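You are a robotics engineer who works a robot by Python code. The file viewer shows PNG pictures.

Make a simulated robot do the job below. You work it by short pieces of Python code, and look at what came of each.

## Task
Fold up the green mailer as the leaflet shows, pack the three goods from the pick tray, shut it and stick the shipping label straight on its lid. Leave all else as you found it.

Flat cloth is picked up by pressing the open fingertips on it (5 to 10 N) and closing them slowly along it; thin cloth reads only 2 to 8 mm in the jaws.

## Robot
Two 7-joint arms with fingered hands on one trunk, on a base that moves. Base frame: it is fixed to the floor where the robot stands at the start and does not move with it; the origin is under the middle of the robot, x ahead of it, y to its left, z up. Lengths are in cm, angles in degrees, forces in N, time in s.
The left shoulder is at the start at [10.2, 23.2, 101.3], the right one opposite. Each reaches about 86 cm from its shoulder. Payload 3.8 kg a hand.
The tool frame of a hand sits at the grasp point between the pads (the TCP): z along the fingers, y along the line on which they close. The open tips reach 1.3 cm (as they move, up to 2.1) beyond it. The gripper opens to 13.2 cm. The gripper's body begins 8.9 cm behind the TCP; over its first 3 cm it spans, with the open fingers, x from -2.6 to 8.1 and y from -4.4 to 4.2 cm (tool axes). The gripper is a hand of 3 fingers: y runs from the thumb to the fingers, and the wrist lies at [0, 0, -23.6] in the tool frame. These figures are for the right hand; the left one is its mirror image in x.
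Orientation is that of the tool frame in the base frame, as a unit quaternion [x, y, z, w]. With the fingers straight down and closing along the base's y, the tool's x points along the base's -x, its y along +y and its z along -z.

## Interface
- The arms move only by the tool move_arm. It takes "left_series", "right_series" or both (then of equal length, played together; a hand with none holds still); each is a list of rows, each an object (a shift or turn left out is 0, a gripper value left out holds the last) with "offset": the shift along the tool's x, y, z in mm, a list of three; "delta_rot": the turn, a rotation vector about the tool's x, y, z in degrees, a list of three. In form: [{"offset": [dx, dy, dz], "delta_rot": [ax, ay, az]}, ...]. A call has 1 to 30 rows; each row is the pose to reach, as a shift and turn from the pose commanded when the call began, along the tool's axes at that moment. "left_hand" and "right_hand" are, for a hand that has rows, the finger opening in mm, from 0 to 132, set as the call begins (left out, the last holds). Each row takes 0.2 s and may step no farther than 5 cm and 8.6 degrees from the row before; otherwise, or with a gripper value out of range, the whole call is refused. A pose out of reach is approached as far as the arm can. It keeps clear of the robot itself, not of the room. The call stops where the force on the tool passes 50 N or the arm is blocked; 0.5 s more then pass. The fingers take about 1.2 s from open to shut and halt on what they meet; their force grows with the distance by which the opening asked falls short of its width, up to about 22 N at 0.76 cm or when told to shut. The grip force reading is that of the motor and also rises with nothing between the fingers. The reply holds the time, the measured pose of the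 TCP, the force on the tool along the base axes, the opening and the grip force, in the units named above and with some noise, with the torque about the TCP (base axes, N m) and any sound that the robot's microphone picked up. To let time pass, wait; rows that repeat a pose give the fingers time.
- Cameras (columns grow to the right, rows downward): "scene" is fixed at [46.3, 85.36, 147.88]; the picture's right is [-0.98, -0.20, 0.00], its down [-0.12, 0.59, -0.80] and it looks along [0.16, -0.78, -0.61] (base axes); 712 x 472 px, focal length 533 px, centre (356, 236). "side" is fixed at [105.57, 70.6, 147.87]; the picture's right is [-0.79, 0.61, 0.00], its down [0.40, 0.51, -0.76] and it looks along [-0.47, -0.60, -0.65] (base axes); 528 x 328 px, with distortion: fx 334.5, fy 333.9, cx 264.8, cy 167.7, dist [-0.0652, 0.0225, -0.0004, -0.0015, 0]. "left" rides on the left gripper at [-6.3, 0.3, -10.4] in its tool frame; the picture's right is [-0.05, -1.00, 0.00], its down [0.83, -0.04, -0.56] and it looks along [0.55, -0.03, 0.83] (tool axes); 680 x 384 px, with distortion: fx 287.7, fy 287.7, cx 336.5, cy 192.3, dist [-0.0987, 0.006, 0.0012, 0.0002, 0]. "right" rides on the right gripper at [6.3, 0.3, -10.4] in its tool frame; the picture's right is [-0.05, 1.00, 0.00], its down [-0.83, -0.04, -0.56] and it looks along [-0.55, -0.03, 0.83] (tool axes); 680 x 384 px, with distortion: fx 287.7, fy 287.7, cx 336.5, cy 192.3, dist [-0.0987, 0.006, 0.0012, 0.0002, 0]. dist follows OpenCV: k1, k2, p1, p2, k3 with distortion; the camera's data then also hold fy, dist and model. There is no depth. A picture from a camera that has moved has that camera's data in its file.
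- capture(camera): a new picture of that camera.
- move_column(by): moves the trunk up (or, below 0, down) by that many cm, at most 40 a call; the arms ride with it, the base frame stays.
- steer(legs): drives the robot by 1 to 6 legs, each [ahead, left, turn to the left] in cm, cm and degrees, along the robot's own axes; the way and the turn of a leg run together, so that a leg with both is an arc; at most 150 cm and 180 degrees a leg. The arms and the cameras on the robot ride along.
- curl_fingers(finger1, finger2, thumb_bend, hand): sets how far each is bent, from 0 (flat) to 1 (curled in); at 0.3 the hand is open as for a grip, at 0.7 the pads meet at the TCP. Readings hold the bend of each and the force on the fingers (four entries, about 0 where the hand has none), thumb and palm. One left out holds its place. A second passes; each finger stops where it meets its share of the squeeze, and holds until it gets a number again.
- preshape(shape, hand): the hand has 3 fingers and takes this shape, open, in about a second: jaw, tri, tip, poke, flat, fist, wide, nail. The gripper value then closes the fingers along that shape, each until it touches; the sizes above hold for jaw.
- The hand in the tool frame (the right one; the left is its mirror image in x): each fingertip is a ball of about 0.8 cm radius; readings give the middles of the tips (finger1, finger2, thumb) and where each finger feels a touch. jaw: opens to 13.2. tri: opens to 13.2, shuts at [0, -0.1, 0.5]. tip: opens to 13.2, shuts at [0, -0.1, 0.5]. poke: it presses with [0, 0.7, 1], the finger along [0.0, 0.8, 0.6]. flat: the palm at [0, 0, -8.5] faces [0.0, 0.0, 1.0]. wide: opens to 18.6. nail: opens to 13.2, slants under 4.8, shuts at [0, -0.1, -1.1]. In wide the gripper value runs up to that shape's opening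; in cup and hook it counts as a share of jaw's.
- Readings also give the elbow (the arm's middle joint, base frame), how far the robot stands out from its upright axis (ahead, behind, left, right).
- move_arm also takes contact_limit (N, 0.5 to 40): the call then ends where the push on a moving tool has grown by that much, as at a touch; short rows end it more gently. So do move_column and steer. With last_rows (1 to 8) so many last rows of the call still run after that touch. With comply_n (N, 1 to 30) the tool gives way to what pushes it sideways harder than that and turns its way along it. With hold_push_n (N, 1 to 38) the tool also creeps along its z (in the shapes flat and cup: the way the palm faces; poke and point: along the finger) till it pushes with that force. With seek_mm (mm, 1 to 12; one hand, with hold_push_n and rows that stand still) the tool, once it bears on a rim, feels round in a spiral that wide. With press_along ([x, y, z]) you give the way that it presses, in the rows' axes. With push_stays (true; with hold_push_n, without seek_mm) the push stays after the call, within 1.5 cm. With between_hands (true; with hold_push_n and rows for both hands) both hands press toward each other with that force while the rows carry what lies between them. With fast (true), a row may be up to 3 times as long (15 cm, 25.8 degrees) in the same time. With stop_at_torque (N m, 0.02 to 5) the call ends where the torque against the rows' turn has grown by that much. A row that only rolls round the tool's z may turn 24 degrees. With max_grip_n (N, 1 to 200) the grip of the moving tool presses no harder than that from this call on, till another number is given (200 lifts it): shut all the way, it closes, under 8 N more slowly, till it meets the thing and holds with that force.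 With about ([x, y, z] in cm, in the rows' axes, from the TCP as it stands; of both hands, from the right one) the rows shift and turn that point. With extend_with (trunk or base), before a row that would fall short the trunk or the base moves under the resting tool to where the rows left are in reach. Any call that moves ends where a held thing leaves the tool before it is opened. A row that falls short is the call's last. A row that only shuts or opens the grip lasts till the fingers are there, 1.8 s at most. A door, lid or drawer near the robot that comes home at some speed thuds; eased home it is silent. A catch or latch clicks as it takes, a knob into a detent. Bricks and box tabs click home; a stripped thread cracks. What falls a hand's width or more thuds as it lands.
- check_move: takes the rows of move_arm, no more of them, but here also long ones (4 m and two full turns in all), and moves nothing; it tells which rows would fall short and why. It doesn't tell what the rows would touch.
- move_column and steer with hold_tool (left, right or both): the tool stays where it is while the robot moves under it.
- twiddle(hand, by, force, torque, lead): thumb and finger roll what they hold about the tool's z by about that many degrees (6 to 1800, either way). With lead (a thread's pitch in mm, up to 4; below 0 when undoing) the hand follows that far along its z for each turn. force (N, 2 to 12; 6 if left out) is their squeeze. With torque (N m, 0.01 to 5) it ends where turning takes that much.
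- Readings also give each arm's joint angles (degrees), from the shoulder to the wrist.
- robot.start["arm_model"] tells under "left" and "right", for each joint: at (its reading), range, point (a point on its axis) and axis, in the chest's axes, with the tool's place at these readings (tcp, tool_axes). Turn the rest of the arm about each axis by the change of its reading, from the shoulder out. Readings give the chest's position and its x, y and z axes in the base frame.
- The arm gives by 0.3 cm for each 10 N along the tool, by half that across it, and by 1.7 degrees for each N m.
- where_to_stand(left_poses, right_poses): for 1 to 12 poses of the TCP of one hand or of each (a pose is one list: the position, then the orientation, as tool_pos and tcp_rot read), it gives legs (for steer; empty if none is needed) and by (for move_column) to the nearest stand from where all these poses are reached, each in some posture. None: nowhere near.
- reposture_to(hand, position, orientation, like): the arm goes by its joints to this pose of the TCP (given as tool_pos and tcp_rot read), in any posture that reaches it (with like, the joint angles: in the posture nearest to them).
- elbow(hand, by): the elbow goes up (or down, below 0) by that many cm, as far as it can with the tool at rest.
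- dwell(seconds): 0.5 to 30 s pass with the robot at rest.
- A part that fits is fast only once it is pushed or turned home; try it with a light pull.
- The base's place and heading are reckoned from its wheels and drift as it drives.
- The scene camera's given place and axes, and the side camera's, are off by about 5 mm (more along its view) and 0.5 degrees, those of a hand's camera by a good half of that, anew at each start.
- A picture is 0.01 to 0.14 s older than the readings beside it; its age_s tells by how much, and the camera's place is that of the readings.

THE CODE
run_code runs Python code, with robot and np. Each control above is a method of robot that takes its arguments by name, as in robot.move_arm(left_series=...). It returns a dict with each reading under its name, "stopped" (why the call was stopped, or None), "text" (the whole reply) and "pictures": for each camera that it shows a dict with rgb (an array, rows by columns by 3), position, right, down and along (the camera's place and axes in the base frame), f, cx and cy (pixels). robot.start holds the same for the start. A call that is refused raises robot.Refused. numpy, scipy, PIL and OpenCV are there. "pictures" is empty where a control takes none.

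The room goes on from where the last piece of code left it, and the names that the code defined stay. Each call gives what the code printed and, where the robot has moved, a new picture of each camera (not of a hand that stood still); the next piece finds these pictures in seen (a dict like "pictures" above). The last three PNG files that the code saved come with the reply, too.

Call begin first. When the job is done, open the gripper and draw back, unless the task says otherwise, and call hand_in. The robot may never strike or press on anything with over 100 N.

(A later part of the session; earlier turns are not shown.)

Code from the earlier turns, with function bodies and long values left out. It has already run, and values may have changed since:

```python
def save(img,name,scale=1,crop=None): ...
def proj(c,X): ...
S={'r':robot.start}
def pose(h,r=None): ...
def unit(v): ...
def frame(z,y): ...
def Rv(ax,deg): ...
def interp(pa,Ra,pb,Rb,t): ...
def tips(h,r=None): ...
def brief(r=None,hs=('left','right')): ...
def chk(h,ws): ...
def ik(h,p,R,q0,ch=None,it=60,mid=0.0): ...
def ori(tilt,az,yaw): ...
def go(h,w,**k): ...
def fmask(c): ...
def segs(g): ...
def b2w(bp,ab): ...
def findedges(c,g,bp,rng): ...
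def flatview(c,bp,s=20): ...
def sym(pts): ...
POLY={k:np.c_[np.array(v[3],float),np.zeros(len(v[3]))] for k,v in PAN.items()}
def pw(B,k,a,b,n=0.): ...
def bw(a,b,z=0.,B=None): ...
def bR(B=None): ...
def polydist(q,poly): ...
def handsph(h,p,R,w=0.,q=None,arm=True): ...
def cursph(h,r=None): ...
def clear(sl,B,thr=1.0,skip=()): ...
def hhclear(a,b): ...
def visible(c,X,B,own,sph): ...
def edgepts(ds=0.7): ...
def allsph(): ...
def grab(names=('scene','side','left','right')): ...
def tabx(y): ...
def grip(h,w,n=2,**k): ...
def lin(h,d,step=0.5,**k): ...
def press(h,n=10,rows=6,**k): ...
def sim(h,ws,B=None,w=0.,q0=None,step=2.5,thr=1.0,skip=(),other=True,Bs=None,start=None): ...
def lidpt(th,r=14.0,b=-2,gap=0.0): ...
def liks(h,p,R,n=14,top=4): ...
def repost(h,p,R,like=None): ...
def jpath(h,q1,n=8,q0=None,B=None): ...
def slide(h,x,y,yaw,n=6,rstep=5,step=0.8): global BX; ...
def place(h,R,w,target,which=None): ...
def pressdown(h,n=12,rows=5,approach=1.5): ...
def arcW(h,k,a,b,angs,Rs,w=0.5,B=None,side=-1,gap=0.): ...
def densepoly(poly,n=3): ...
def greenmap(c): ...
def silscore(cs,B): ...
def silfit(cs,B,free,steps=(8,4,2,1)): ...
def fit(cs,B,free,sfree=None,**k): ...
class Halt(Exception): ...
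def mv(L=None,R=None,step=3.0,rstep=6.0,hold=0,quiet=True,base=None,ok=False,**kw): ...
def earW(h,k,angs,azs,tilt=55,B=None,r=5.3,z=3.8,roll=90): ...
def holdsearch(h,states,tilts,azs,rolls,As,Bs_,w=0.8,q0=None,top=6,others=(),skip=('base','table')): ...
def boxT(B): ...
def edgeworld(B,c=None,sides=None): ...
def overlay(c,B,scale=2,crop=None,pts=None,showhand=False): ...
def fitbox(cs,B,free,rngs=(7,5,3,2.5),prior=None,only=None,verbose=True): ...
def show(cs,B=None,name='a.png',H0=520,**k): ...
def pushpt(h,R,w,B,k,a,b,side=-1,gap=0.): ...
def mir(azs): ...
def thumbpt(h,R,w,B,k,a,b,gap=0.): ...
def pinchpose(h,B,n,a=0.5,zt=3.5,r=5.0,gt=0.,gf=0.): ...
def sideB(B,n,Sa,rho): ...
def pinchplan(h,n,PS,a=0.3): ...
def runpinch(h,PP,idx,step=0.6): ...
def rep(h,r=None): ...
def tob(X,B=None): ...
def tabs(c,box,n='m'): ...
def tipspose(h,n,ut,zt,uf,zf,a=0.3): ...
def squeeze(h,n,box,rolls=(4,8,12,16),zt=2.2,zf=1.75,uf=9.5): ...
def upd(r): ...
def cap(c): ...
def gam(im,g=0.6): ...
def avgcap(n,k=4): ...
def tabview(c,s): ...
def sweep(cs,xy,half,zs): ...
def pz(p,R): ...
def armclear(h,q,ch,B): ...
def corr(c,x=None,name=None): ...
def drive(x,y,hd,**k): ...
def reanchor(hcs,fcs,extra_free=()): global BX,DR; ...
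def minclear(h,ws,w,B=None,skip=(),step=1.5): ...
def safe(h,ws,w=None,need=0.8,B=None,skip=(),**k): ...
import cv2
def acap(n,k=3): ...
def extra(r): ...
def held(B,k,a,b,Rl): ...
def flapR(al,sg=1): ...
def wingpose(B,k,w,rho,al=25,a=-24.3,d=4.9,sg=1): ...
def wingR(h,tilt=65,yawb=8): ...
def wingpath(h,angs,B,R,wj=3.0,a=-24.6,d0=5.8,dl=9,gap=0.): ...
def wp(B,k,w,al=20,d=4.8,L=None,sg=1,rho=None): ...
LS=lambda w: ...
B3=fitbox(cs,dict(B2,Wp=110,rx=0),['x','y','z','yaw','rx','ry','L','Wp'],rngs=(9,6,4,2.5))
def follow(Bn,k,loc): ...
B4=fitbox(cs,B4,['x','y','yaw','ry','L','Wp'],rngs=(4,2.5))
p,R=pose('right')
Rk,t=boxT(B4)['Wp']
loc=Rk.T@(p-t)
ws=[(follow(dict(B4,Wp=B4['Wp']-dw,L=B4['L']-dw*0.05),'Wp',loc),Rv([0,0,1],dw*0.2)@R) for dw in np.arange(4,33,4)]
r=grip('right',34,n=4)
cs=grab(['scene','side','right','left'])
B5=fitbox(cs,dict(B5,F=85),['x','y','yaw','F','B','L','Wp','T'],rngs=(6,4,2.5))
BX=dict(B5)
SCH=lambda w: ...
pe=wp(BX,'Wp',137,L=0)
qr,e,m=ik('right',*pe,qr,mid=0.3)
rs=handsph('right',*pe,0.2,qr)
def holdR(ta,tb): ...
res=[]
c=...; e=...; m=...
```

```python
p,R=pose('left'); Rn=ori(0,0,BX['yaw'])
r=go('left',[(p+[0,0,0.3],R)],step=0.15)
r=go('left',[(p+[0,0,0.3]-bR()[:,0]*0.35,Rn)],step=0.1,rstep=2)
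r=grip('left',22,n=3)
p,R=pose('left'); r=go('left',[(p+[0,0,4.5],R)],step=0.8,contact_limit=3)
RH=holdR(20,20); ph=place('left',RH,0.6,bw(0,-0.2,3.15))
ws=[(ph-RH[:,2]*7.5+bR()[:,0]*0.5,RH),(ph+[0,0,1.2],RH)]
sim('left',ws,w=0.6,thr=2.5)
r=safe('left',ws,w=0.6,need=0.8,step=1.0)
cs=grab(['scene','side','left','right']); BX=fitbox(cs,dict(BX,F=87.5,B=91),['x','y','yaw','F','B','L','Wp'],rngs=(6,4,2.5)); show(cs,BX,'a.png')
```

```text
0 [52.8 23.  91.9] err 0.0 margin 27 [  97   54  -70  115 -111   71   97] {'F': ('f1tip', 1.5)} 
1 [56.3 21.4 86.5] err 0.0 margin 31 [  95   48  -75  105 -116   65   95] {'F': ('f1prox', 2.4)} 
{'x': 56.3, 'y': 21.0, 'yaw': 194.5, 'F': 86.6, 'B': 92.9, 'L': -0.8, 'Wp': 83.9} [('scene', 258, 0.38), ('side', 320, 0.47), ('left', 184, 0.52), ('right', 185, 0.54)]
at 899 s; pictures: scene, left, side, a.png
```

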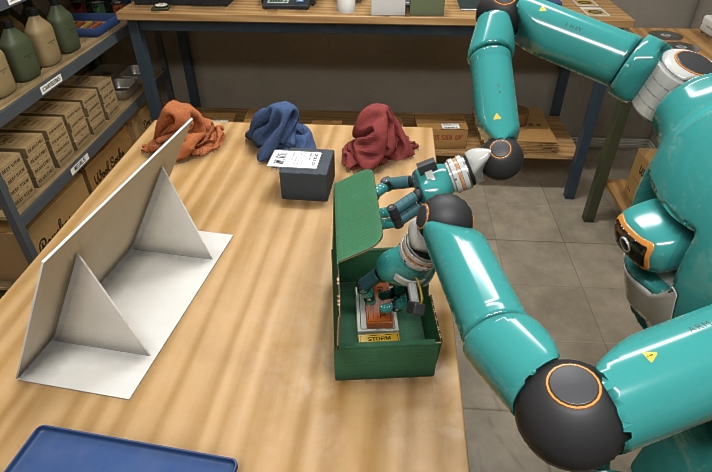

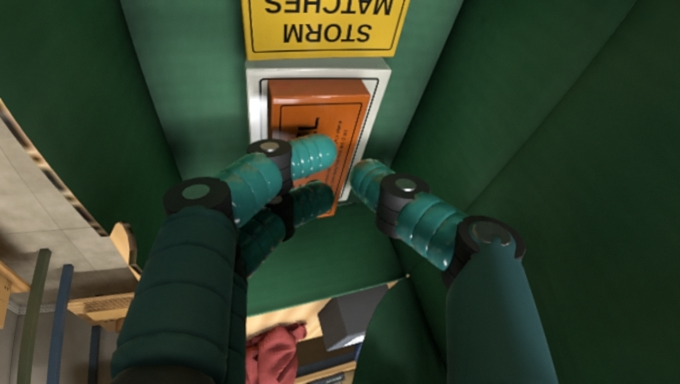

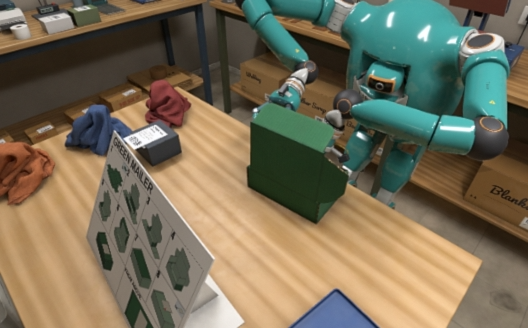

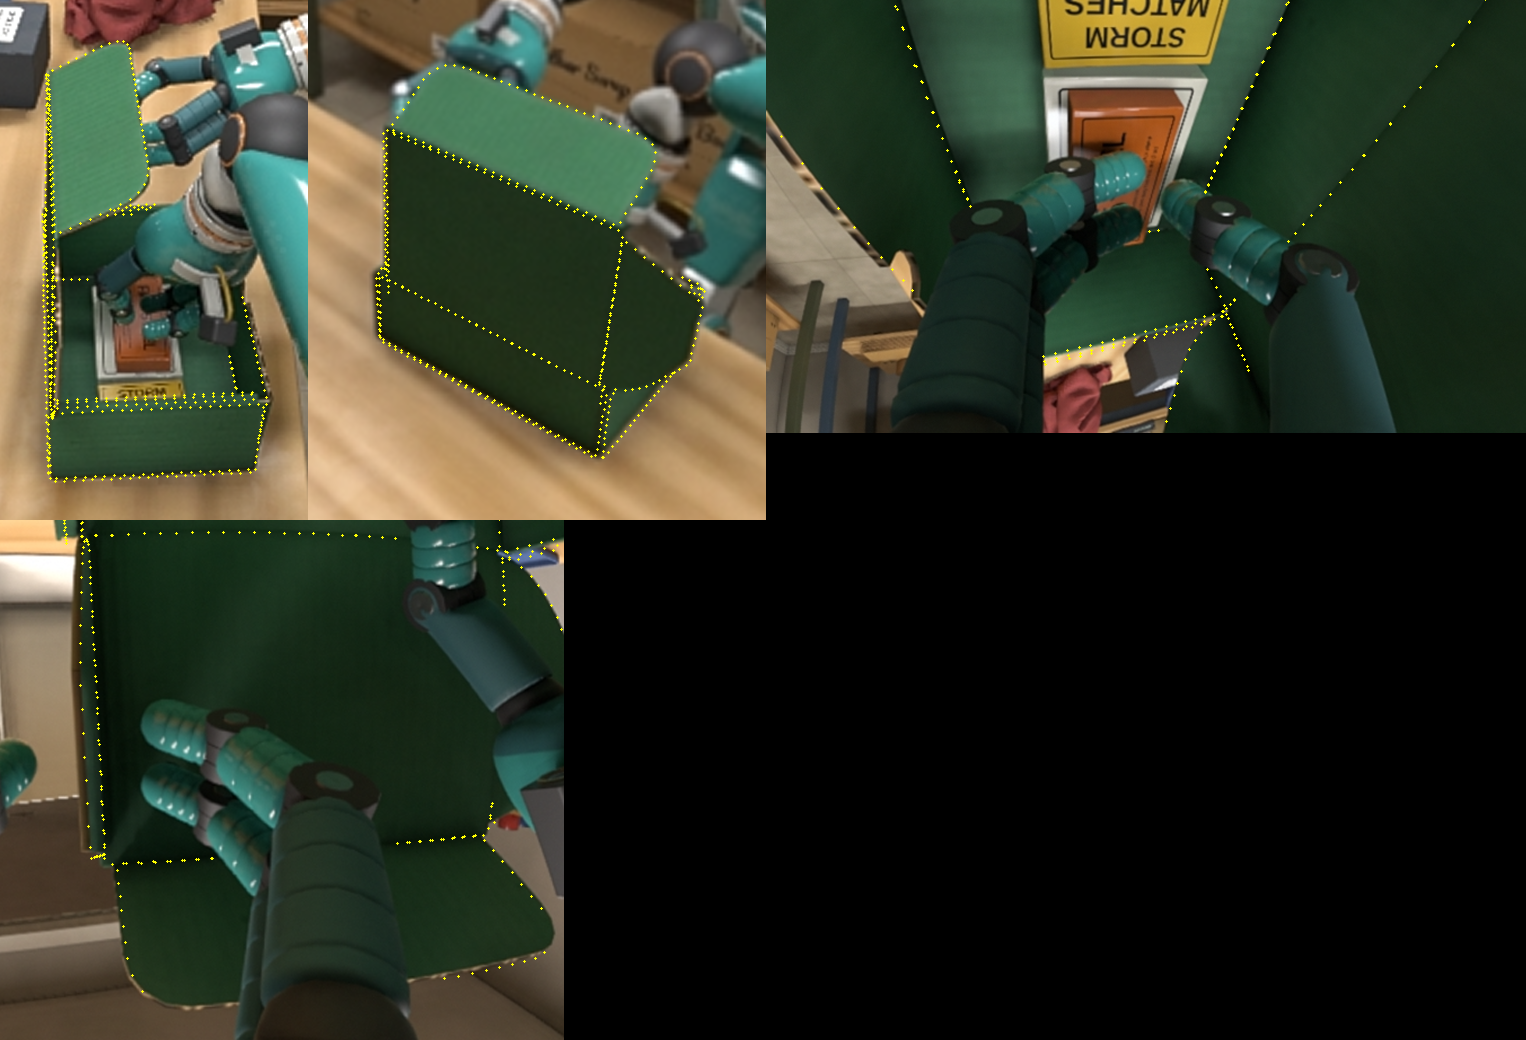

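```python
r=pressdown('left',16,rows=6,approach=1.5)
cs=grab(['scene','side','left','right']); BX=fitbox(cs,BX,['x','y','yaw','L','Wp'],rngs=(4,2.5)); B0=dict(BX); w0=B0['Wp']-1
r=go('right',[wp(B0,'Wp',w0,rho=78)],step=0.4,contact_limit=3)
r=grip('right',0,n=5,max_grip_n=16)
SCH=lambda w: float(np.interp(w,[80,110,140],[78,89,101]))
ws=[wp(B0,'Wp',w,L=B0['L']) for w in np.arange(90,136,5)]
print(minclear('right',ws[::3],0.2,skip=('Wp',)), chk('right',ws)[:60])
r=go('right',ws,ok=True); brief(); print(S['r']['right_joint angles'], S['r']['right_ft_torque'])
cs=grab(['scene','side','right','left'])
B2=fitbox(cs,dict(B0,Wp=128),['L','Wp'],rngs=(9,6,4,2.5)); B2=fitbox(cs,B2,['x','y','yaw','L','Wp'],rngs=(4,2.5)); show(cs,B2,'a.png')
```

```text
left pressing: tips z [84.09 84.57 84.99] F [-1.88, -0.1, 10.8] ff [14.3, 0.0, 0.0, 0.0, 0.1, 0.0] None
{'x': 56.2, 'y': 21.0, 'yaw': 194.2, 'L': -1.2, 'Wp': 83.7} [('scene', 267, 0.36), ('side', 320, 0.39), ('left', 183, 0.7), ('right', 179, 0.43)]
('L', 'f2tip', 2.1) every row is in reach
right fingertips at the last pose, as 
t 907.8 stopped: None {}
  left [56.59 21.56 85.32] z [ 0.41 -0.22 -0.89] y [-0.88 -0.35 -0.32] F [3.2, 3.7, 16.8] w 0.53 g 0.0 ff [16.5, 0.1, 0.0, 0.0, 0.0, 0.1]
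  right [61.11 14.56 97.1 ] z [ 0.95  0.08 -0.31] y [-0.08  1.    0.  ] F [2.1, -6.1, -0.1] w 0.0 g 15.9 ff [11.0, 7.6, 0.1, 0.0, 23.9, 0.0]
[116.9, 44.2, -106.1, 122.2, 17.9, -92.0, 32.8] [0.05, 0.0, -0.22]
{'L': -3.0, 'Wp': 134.2} [('scene', 285, 0.21), ('side', 329, 0.48), ('right', 100, 0.4), ('left', 175, 0.51)]
{'x': 56.2, 'y': 21.0, 'yaw': 194.3, 'L': -3.2, 'Wp': 134.5} [('scene', 284, 0.32), ('side', 330, 0.46), ('right', 100, 0.39), ('left', 166, 0.4)]
at 908 s; pictures: scene, right, left, side, a.png
```

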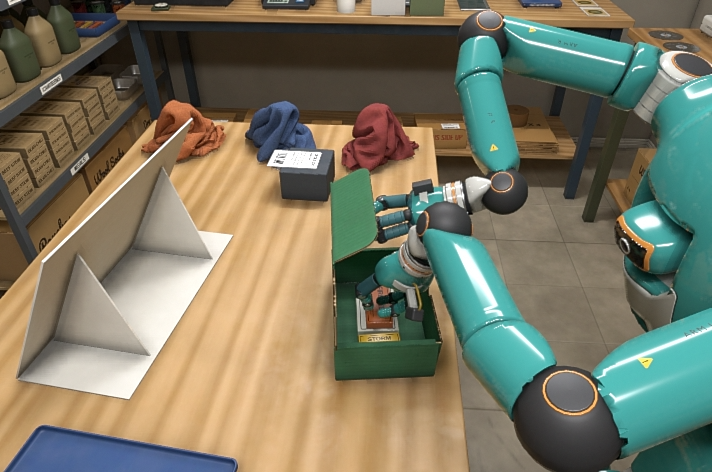

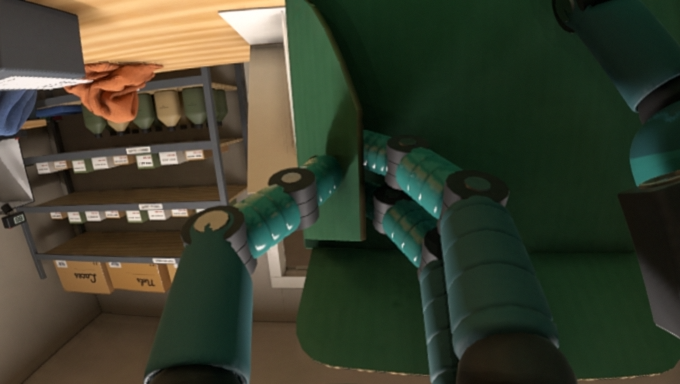

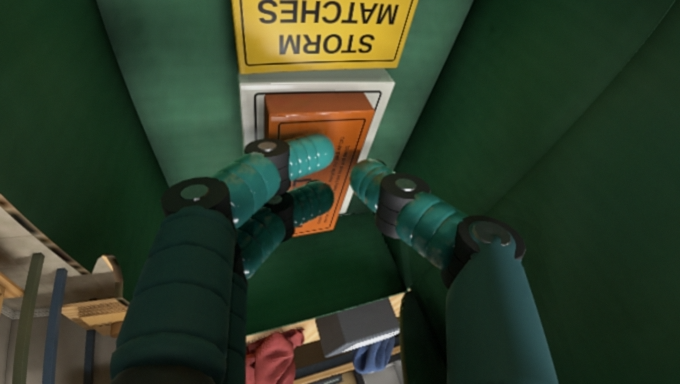

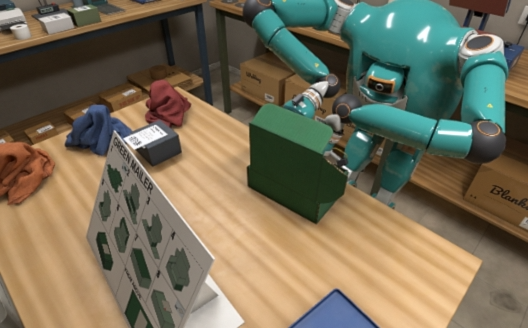

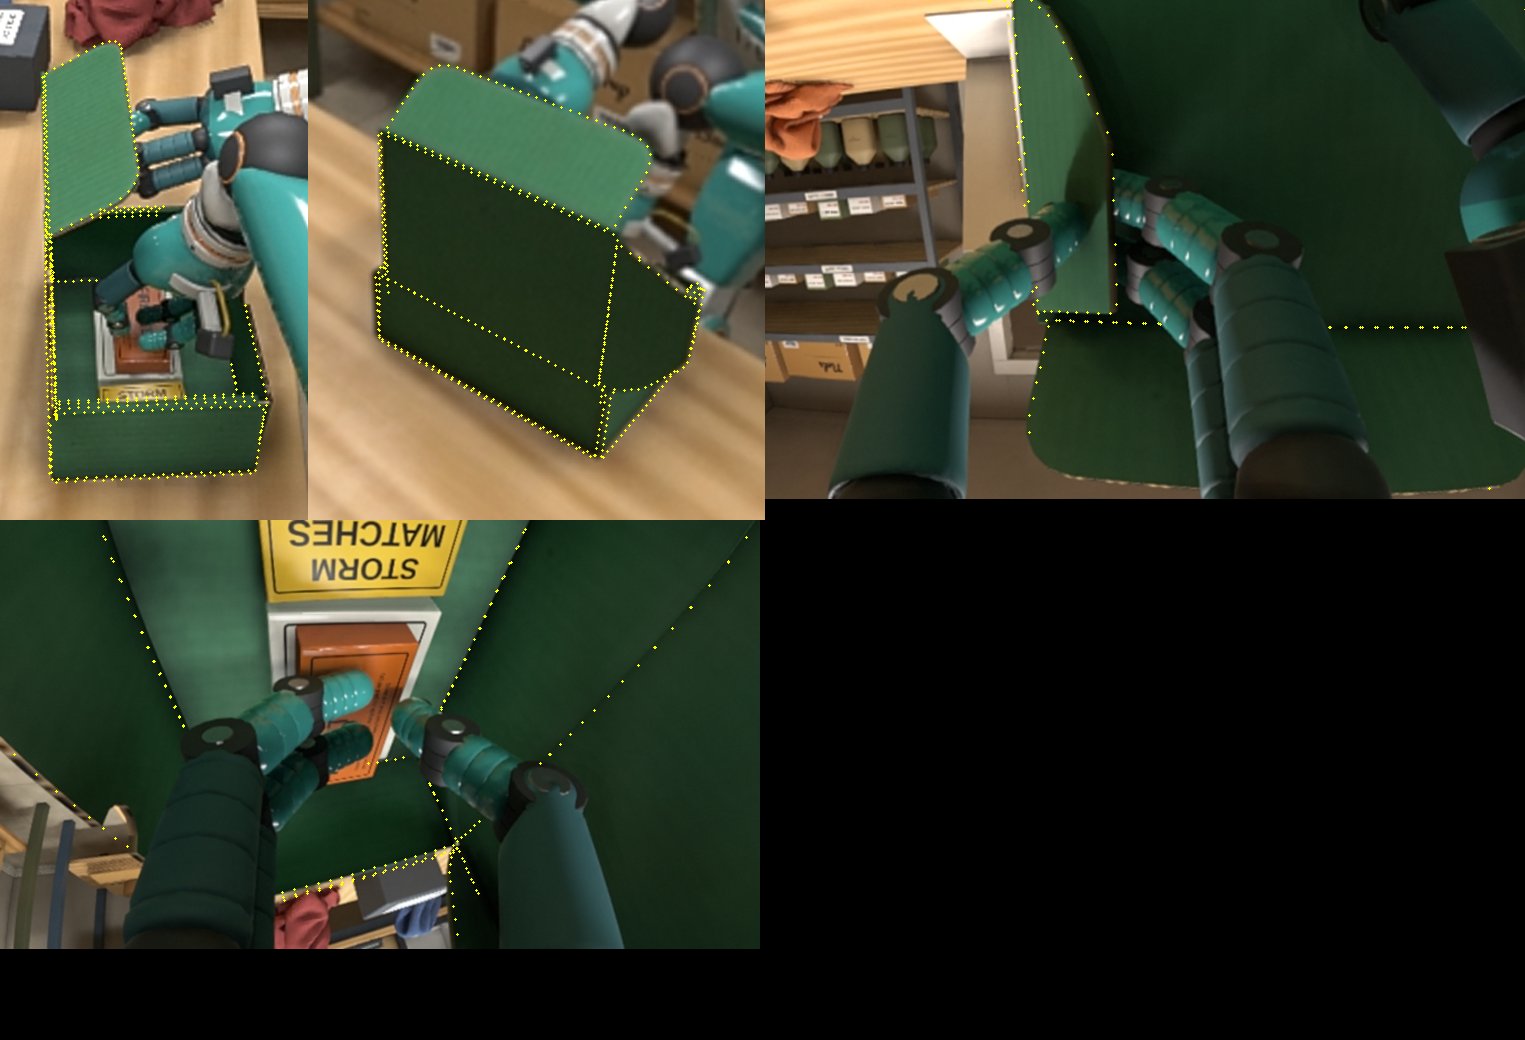

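```python
r=upd(robot.dwell(seconds=2)); print(r['right_mean force'])
ws=[wp(B0,'Wp',w,L=B0['L']) for w in np.arange(130,96,-5.5)]
r=go('right',ws,ok=True,hold=2); print(r.get('right_mean force'))
r=grip('right',34,n=4)
cs=grab(['scene','side','right','left'])
BX=fitbox(cs,dict(B0,Wp=95),['x','y','yaw','L','Wp'],rngs=(9,6,4,2.5)); show(cs,BX,'a.png'); brief()
```

```text
[1.7, -6.58, 0.59]
[0.09, -0.68, 1.49]
{'x': 56.1, 'y': 21.0, 'yaw': 194.1, 'L': -1.2, 'Wp': 91.7} [('scene', 269, 0.36), ('side', 318, 0.37), ('right', 103, 0.69), ('left', 197, 0.58)]
t 913.8 stopped: None {}
  left [56.58 21.62 85.18] z [ 0.41 -0.22 -0.89] y [-0.88 -0.35 -0.32] F [3.3, 2.2, 16.1] w 0.54 g 0.2 ff [15.4, 0.1, 0.1, 0.0, 0.0, 0.0]
  right [60.34 11.97 96.82] z [ 0.89  0.33 -0.32] y [-0.35  0.94 -0.  ] F [0.2, 0.0, -0.1] w 3.48 g 0.0 ff [0.0, 0.0, 0.0, 0.1, 0.0, 0.1]
at 914 s; pictures: scene, right, side, a.png
```

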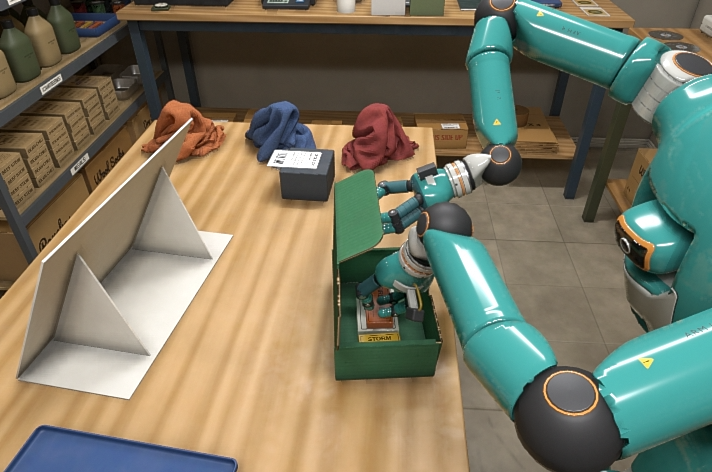

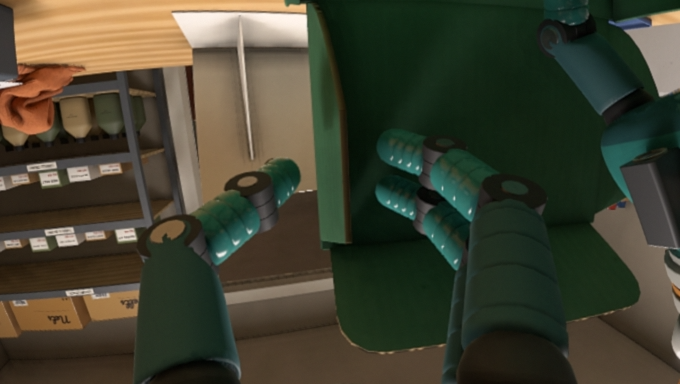

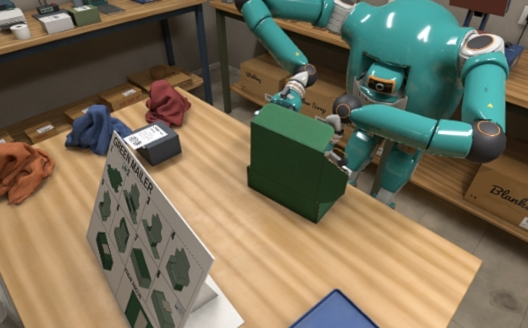

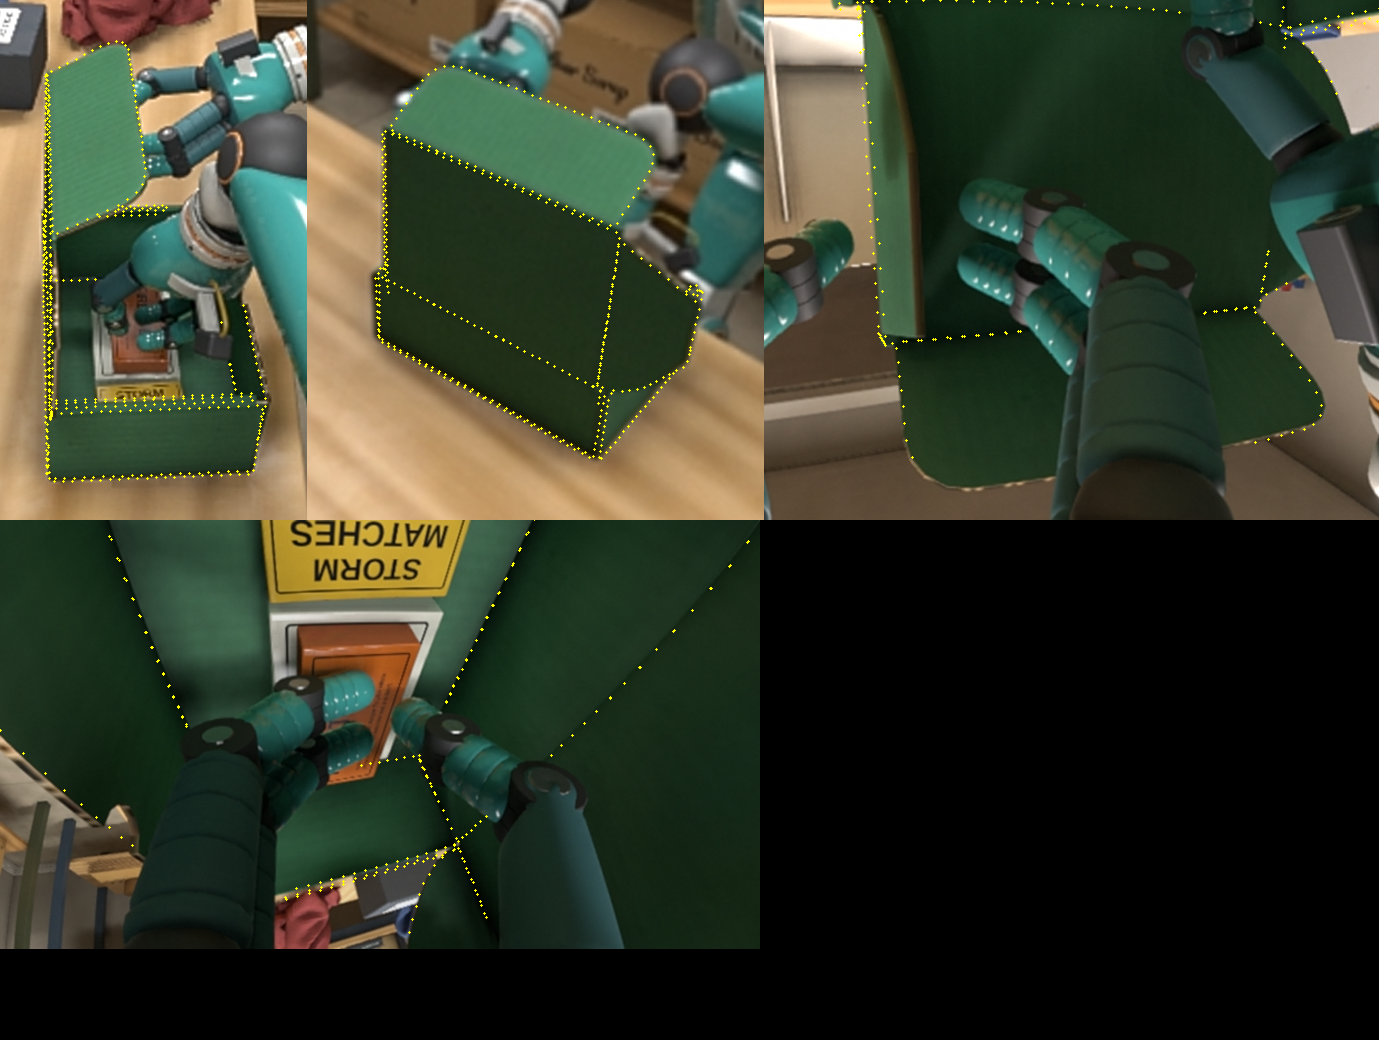

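```python
def wingover(c,B,k,angs,crop,s=5,name='a.png'):
    x0,y0,x1,y1=crop; im=cv2.resize(gam(c['rgb'],0.65)[y0:y1,x0:x1],None,fx=s,fy=s,interpolation=cv2.INTER_CUBIC); cols=[(255,0,0),(255,255,0),(0,255,255),(255,0,255)]
    for w,col in zip(angs,cols):
        P=np.array(POLY[k]); X=np.array([pw(dict(B,**{k:w}),k,*(P[i]*(1-t)+P[(i+1)%len(P)]*t),0) for i in range(len(P)) for t in np.linspace(0,1,8,endpoint=False)])
        for u,v in proj(c,X): cv2.circle(im,(int((u+.5-x0)*s),int((v+.5-y0)*s)),1,col,-1)
    if name: save(im,name)
    return im
c=acap('right',3); wingover(c,BX,'Wp',(90,95,100),(290,0,390,270),4);
```

```text
Traceback (most recent call last):
  File "code163", line 8, in <module>
    c=acap('right',3); wingover(c,BX,'Wp',(90,95,100),(290,0,390,270),4);
                       ~~~~~~~~^^^^^^^^^^^^^^^^^^^^^^^^^^^^^^^^^^^^^^^^^
  File "code163", line 4, in wingover
    P=np.array(POLY[k]); X=np.array([pw(dict(B,**{k:w}),k,*(P[i]*(1-t)+P[(i+1)%len(P)]*t),0) for i in range(len(P)) for t in np.linspace(0,1,8,endpoint=False)])
                                     ~~^^^^^^^^^^^^^^^^^^^^^^^^^^^^^^^^^^^^^^^^^^^^^^^^^^^^^
TypeError: pw() takes from 4 to 5 positional arguments but 6 were given
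at 914 s; pictures: none, as the robot has not moved
```

```python
print(np.round(POLY['Wp'],2), np.round(POLY['T'],2), np.round(POLY['Rp'],2), np.round(POLY['Ip'],2)[:4])
def wingover(c,B,k,angs,crop,s=5,name='a.png'):
    x0,y0,x1,y1=crop; im=cv2.resize(gam(c['rgb'],0.65)[y0:y1,x0:x1],None,fx=s,fy=s,interpolation=cv2.INTER_CUBIC); cols=[(255,0,0),(255,255,0),(0,255,255),(255,0,255)]
    P=np.array(POLY[k])[:,:2]; Q=np.array([P[i]*(1-t)+P[(i+1)%len(P)]*t for i in range(len(P)) for t in np.linspace(0,1,8,endpoint=False)])
    for w,col in zip(angs,cols):
        Rk,t=boxT(dict(B,**{k:w}))[k]; X=np.c_[Q,np.zeros(len(Q))]@Rk.T+t
        for u,v in proj(c,X): cv2.circle(im,(int((u+.5-x0)*s),int((v+.5-y0)*s)),1,col,-1)
    if name: save(im,name)
    return im
wingover(c,BX,'Wp',(90,95,100),(290,0,390,270),4);
print('I panel top', tob(pw(BX,'Ip',0,POLY['Ip'][:,1].min(),0)), 'wing hinge', tob(pw(dict(BX,Wp=90),'Wp',-20,12,0)))
```

```text
[[-15.5   10.55   0.  ]
 [-16.1   12.4    0.  ]
 [-17.4   14.1    0.  ]
 [-21.7   17.1    0.  ]
 [-27.3   17.1    0.  ]
 [-29.6   10.55   0.  ]] [[-30.15  10.     0.  ]
 [-35.3   10.     0.  ]
 [-36.6    9.4    0.  ]
 [-37.15   8.     0.  ]
 [-37.15  -8.     0.  ]
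 [-36.6   -9.4    0.  ]
 [-35.3  -10.     0.  ]
 [-30.15 -10.     0.  ]] [[ 7.4  19.15  0.  ]
 [ 7.4  19.85  0.  ]
 [-7.4  19.85  0.  ]
 [-7.4  19.15  0.  ]] [[ 7.4  19.85  0.  ]
 [ 7.1  27.15  0.  ]
 [-7.1  27.15  0.  ]
 [-7.4  19.85  0.  ]]
I panel top [-0.   10.68  7.77] wing hinge [-5.69 10.67 12.39]
at 914 s; pictures: a.png
```

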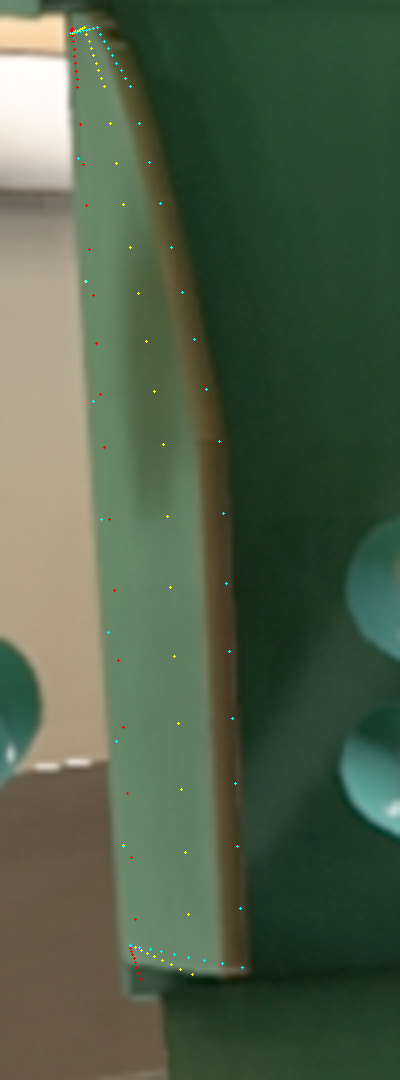

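```python
r=grip('right',0,n=5,max_grip_n=12)
r=go('right',[wp(BX,'Wp',w,rho=82) for w in (96,92,88)],step=0.3,hold=1); print(np.round([tob(t) for t in tips('right')],2))
r=go('right',[wp(BX,'Wp',94,rho=82)],step=0.3)
r=grip('right',30,n=4)
cs=grab(['scene','side','right','left'])
BX=fitbox(cs,dict(BX,Wp=95),['x','y','yaw','L'],rngs=(4,2.5))
wingover(cs[2],BX,'Wp',(90,95,100),(290,0,390,270),4);
```

```text
[[-1.9  10.2  15.44]
 [-2.66 10.28 17.79]
 [-2.37 11.82 16.59]]
{'x': 56.0, 'y': 21.0, 'yaw': 193.9, 'L': -1.8} [('scene', 276, 0.4), ('side', 322, 0.42), ('right', 152, 0.59), ('left', 165, 0.62)]
at 921 s; pictures: scene, right, side, a.png
```

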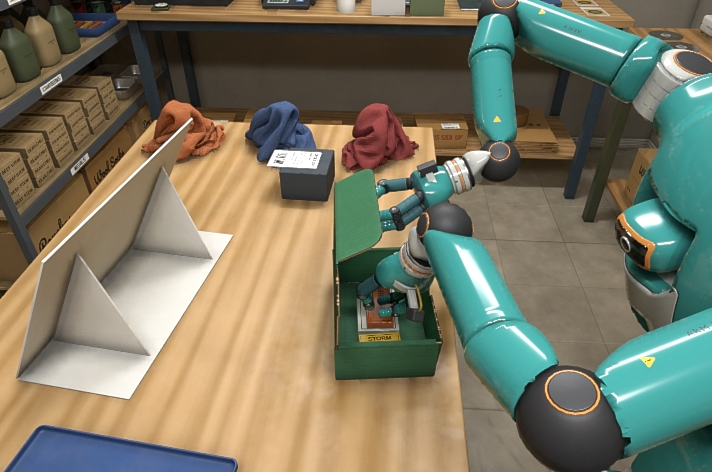

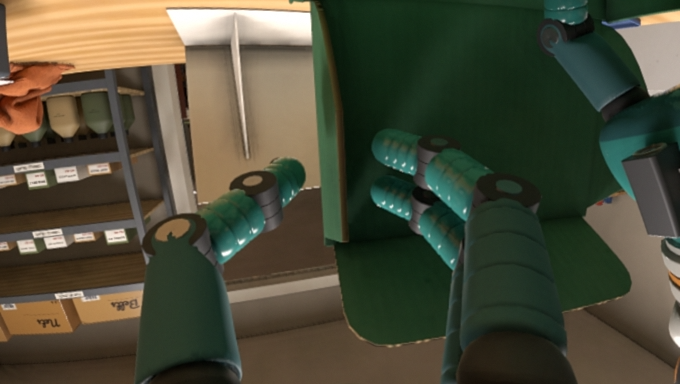

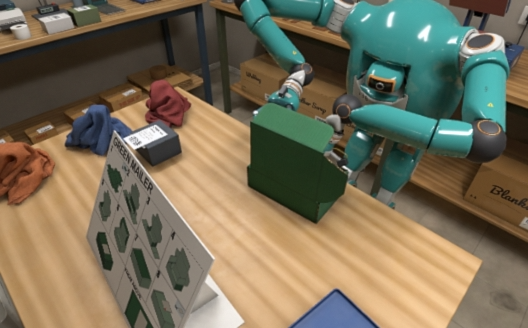

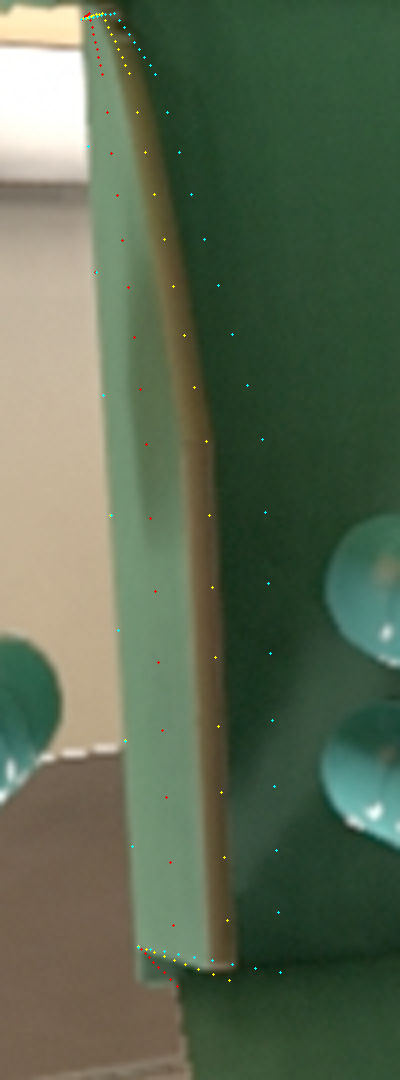

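```python
BX['Wp']=94.5
p,R=pose('right'); r=go('right',[(p-R[:,2]*4.5,R)],step=0.8,contact_limit=3)
p,R=pose('left'); r=go('left',[(p+[0,0,1.5],R)],step=0.3); 
r=safe('left',[(p+[0,0,1.5]-R[:,2]*8,R)],step=1.0,need=0.8)
cs=grab(['scene','side','right','left']); BX=fitbox(cs,BX,['x','y','yaw','L','B','F','Wm'],rngs=(4,2.5)); show(cs,BX,'a.png')
SCH=lambda w: float(np.interp(w,[0,30,60,90,110,140],[10,33,56,78,89,101]))
P0=wp(BX,'Wm',0)
pre=[(bw(6,-16,17),ori(35,BX['yaw']+110,BX['yaw']+10)),(bw(-3,-24,20),P0[1]),(P0[0]-P0[1][:,2]*4.5,P0[1])]
angs=(0,30,60,90,110,130); ws=[wp(BX,'Wm',w) for w in angs]
sim('left',pre+ws,w=2.6,Bs=[BX]*3+[dict(BX,Wm=w) for w in angs],thr=1.5,other=False); t=chk('left',pre+ws); print(t[:200]); print(minclear('left',pre,2.6))
```

```text
{'x': 56.1, 'y': 21.0, 'yaw': 194.2, 'L': -1.5, 'B': 92.8, 'F': 87.0, 'Wm': -1.6} [('scene', 296, 0.23), ('side', 331, 0.48), ('right', 166, 0.56), ('left', 228, 0.55)]
0 [46.4 35.  97.1] err 0.0 margin 17 [ 77  85 -48 126 -83  57  77] {} 
1 [ 53.1  45.  100.1] err 0.0 margin 22 [ 48  83 -29  94 -29  53  12] {} 
2 [57.4 41.9 98.6] err 0.0 margin 51 [ 58  75 -36  88 -36  51  15] {} 
3 [59.1 38.  97. ] err 0.0 margin 55 [ 61  70 -40  88 -40  47  18] {'Wm': ('f2tip', 1.1)} 
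4 [56.8 36.8 97. ] err 0.0 margin 26 [ 79  87 -75 117 -56  -1  51] {'Wm': ('f2tip', 1.2)} 
5 [55.4 34.5 96.9] err 0.0 margin 9 [ 107   80 -109  135  -12  -48   23] {'Wm': ('f1tip', 1.2)} 
6 [55.3 31.9 96.9] err 0.0 margin 6 [102  60 -97 136   5 -89  21] {'Wm': ('f1tip', 1.1)} 
7 [55.9 30.3 96.9] err 0.0 margin 10 [ 102   48  -92  129   12 -104   23] {'Wm': ('f1tip', 0.9)} 
8 [57.1 29.  96.9] err 0.0 margin 4 [ 104   41  -91  121   18 -110   26] {'Wm': ('f1tip', 0.7)} 
every row is in reach
left fingertips at the last pose, as now bent (base frame): [[57.6, 27.9, 95.6], [58.3, 28.1, 97.9], [57.1, 30.1, 96.8]]
('Wm', 'thtip', 2.1)
at 928 s; pictures: scene, right, left, side, a.png
```

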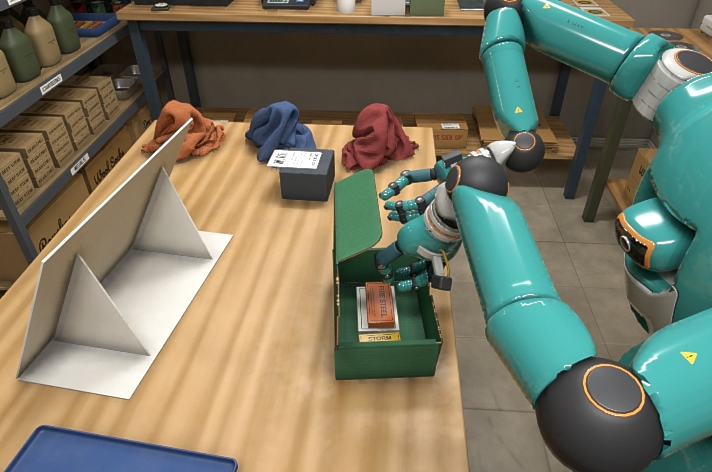

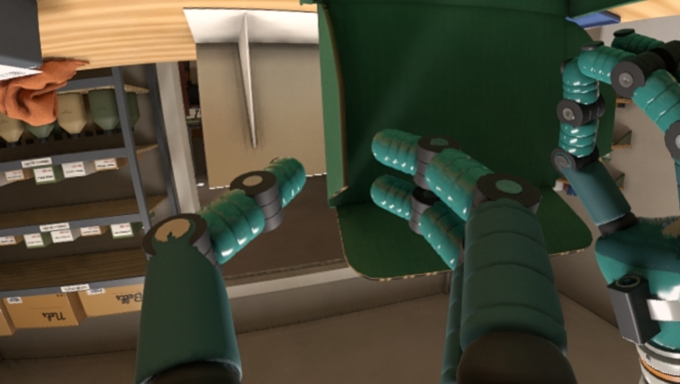

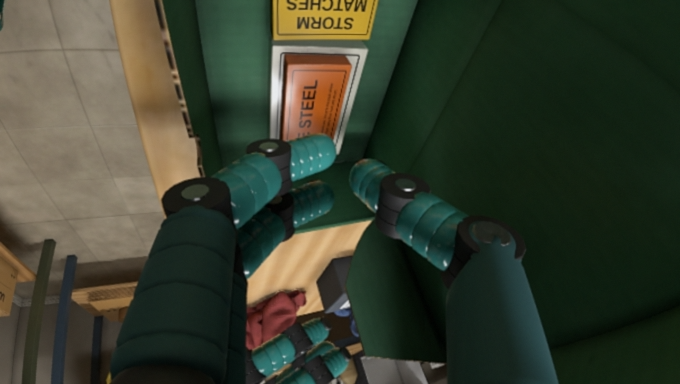

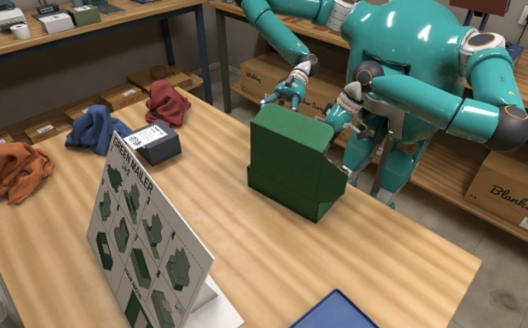

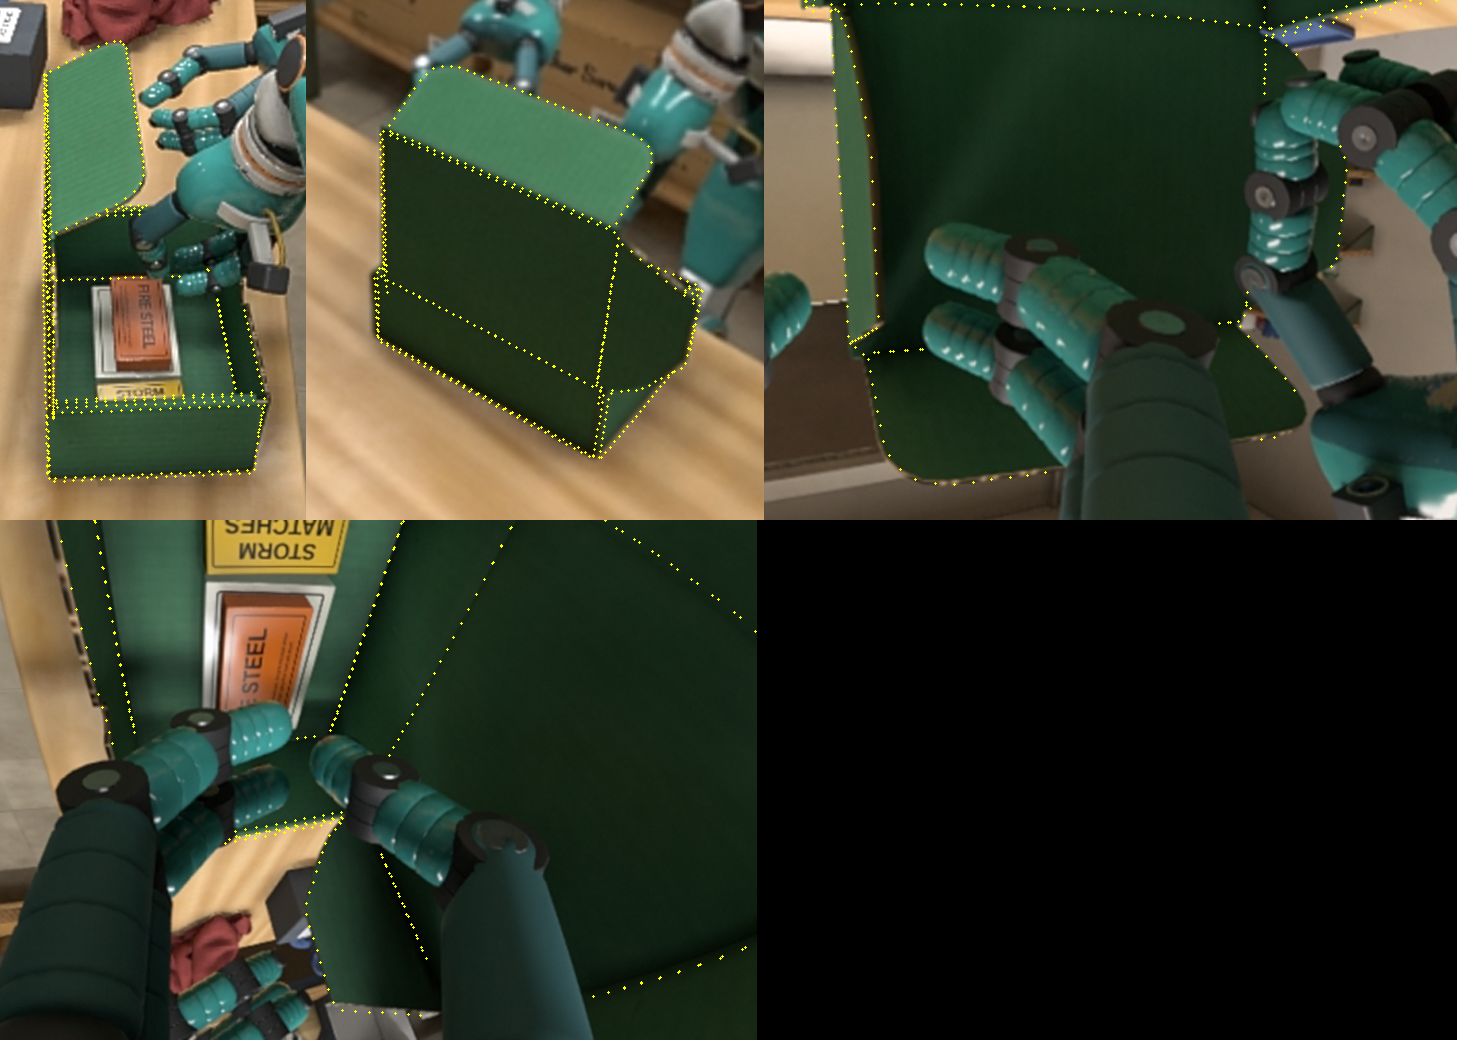

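```python
BX['Wm']=0.
r=safe('left',pre,w=2.6,need=1.2,step=2.0,hold=1)
RH=holdR(20,-20); ph=place('right',RH,0.6,bw(0,1.5,3.15))
p,R=pose('right')
ws=[(bw(6,9,15),interp(p,R,p,RH,0.5)[1]),(ph-RH[:,2]*8.5+bR()[:,0]*0.5,RH),(ph+[0,0,1.2],RH)]
sim('right',ws,w=0.6,thr=2.5); print(minclear('right',ws,3.0),minclear('right',ws,0.6),chk('right',ws)[:80])
SCH=lambda w: float(np.interp(w,[0,30,60,90,110,135],[10,33,56,76,86,95]))
pe=wp(BX,'Wm',131); ql,e,m=ik('left',*pe,np.array([104,41,-91,121,18,-105,26.]),mid=0.3); qr,e2,m2=ik('right',ph,RH,np.array([95,48,-75,105,-116,65,95.]),mid=0.3)
print(m,m2,hhclear(handsph('left',*pe,0.2,ql),handsph('right',ph,RH,0.6,qr)))
```

```text
0 [52.5 10.8 95.1] err 0.0 margin 3 [ 118   76 -110  138   24  -40  -23] {'Wp': ('f2tip', 2.3)} 
1 [54.2 15.9 92.8] err 0.0 margin 10 [ 125   59 -108  112   91  -39 -104] {'Wp': ('thprox', 1.7)} 
2 [56.7 19.4 86.5] err 0.0 margin 34 [ 111   50  -98  102   82  -43 -104] {'Wp': ('palm', 1.6), 'F': ('f1prox', 2.2)} 
('Wp', 'thprox', 1.1) ('Wp', 'thprox', 1.6) every row is in reach
right fingertips at the last pose, as now bent (base frame
9.166228532178437 43.03513318274426 ('f1prox', 'palm', 4.9)
at 932 s; pictures: scene, left, side
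```

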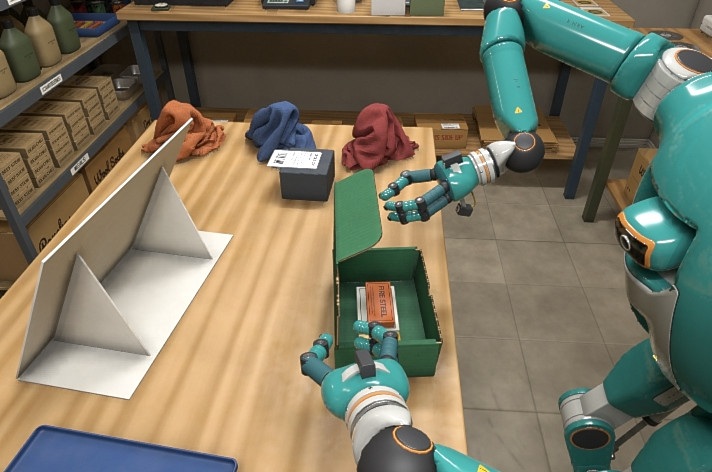

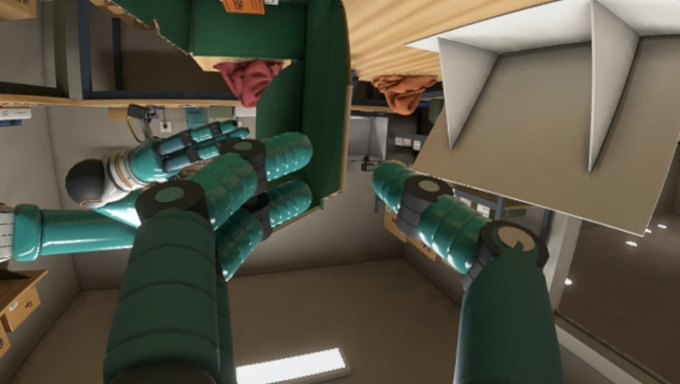

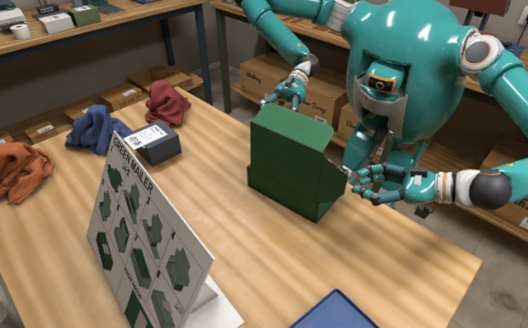

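```python
Rs=[wp(BX,'Wp',0,rho=x)[1] for x in (60,35,10)]
ws=[(bw(2,17,19),Rs[0]),(bw(1,21,19),Rs[1]),(bw(1,21,19),Rs[2]),(bw(6,10,15),holdR(15,-30)),(ph-RH[:,2]*8.5+bR()[:,0]*1.0-bR()[:,1]*0.7,RH),(ph+[0,0,1.2]-bR()[:,1]*0.5,RH)]
sim('right',ws,w=0.6,thr=2.5); print(minclear('right',ws,0.6),chk('right',ws)[:80])
r=safe('right',ws[:3],w=0.6,need=1.0,step=2.0); print(S['r']['right_joint angles'])
r=safe('right',ws[3:],w=0.6,need=1.0,step=1.5); print(S['r']['right_joint angles'])
r=pressdown('right',16,rows=7,approach=1.5)
cs=grab(['scene','side','right','left']); BX=fitbox(cs,BX,['x','y','yaw','L','Wm'],rngs=(4,2.5)); show(cs,BX,'a.png')
```

```text
0 [58.3  4.  99.1] err 0.0 margin 5 [ 105   91 -105  131  -22  -24   26] {'Wp': ('f2tip', 1.9)} 
1 [60.3  0.4 99.1] err 0.0 margin 18 [ 50  81 -33 104 -39  33  24] {} 
2 [60.3  0.4 99.1] err 0.0 margin 43 [ 63  68 -36  77 -36  72   9] {} 
3 [52.7  9.8 95.1] err 0.0 margin 30 [ 87  71 -60 114 -82  60  56] {} 
4 [53.6 16.5 92.8] err 0.0 margin 29 [  96   58  -69  113 -102   65   75] {'Wp': ('thprox', 1.4)} 
5 [56.6 19.9 86.5] err 0.0 margin 33 [  94   49  -75  101 -107   59   72] {'Wp': ('palm', 2.3), 'F': ('f1prox', 2.1)} 
('Wp', 'thprox', 1.3) every row is in reach
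right fingertips at the last pose, as now bent (base frame
[61.8, 66.3, -32.2, 76.6, -39.2, 73.1, 10.5]
[89.6, 47.3, -67.1, 101.8, -109.3, 64.6, 71.0]
right pressing: tips z [84.16 84.66 85.  ] F [-2.97, -0.72, 12.53] ff [17.9, 0.0, 0.0, 0.1, 0.1, 0.1] None
{'x': 56.1, 'y': 21.0, 'yaw': 194.2, 'L': -1.6, 'Wm': -1.1} [('scene', 213, 0.22), ('side', 332, 0.43), ('right', 166, 0.76), ('left', 229, 0.69)]
at 945 s; pictures: scene, right, side, a.png
```

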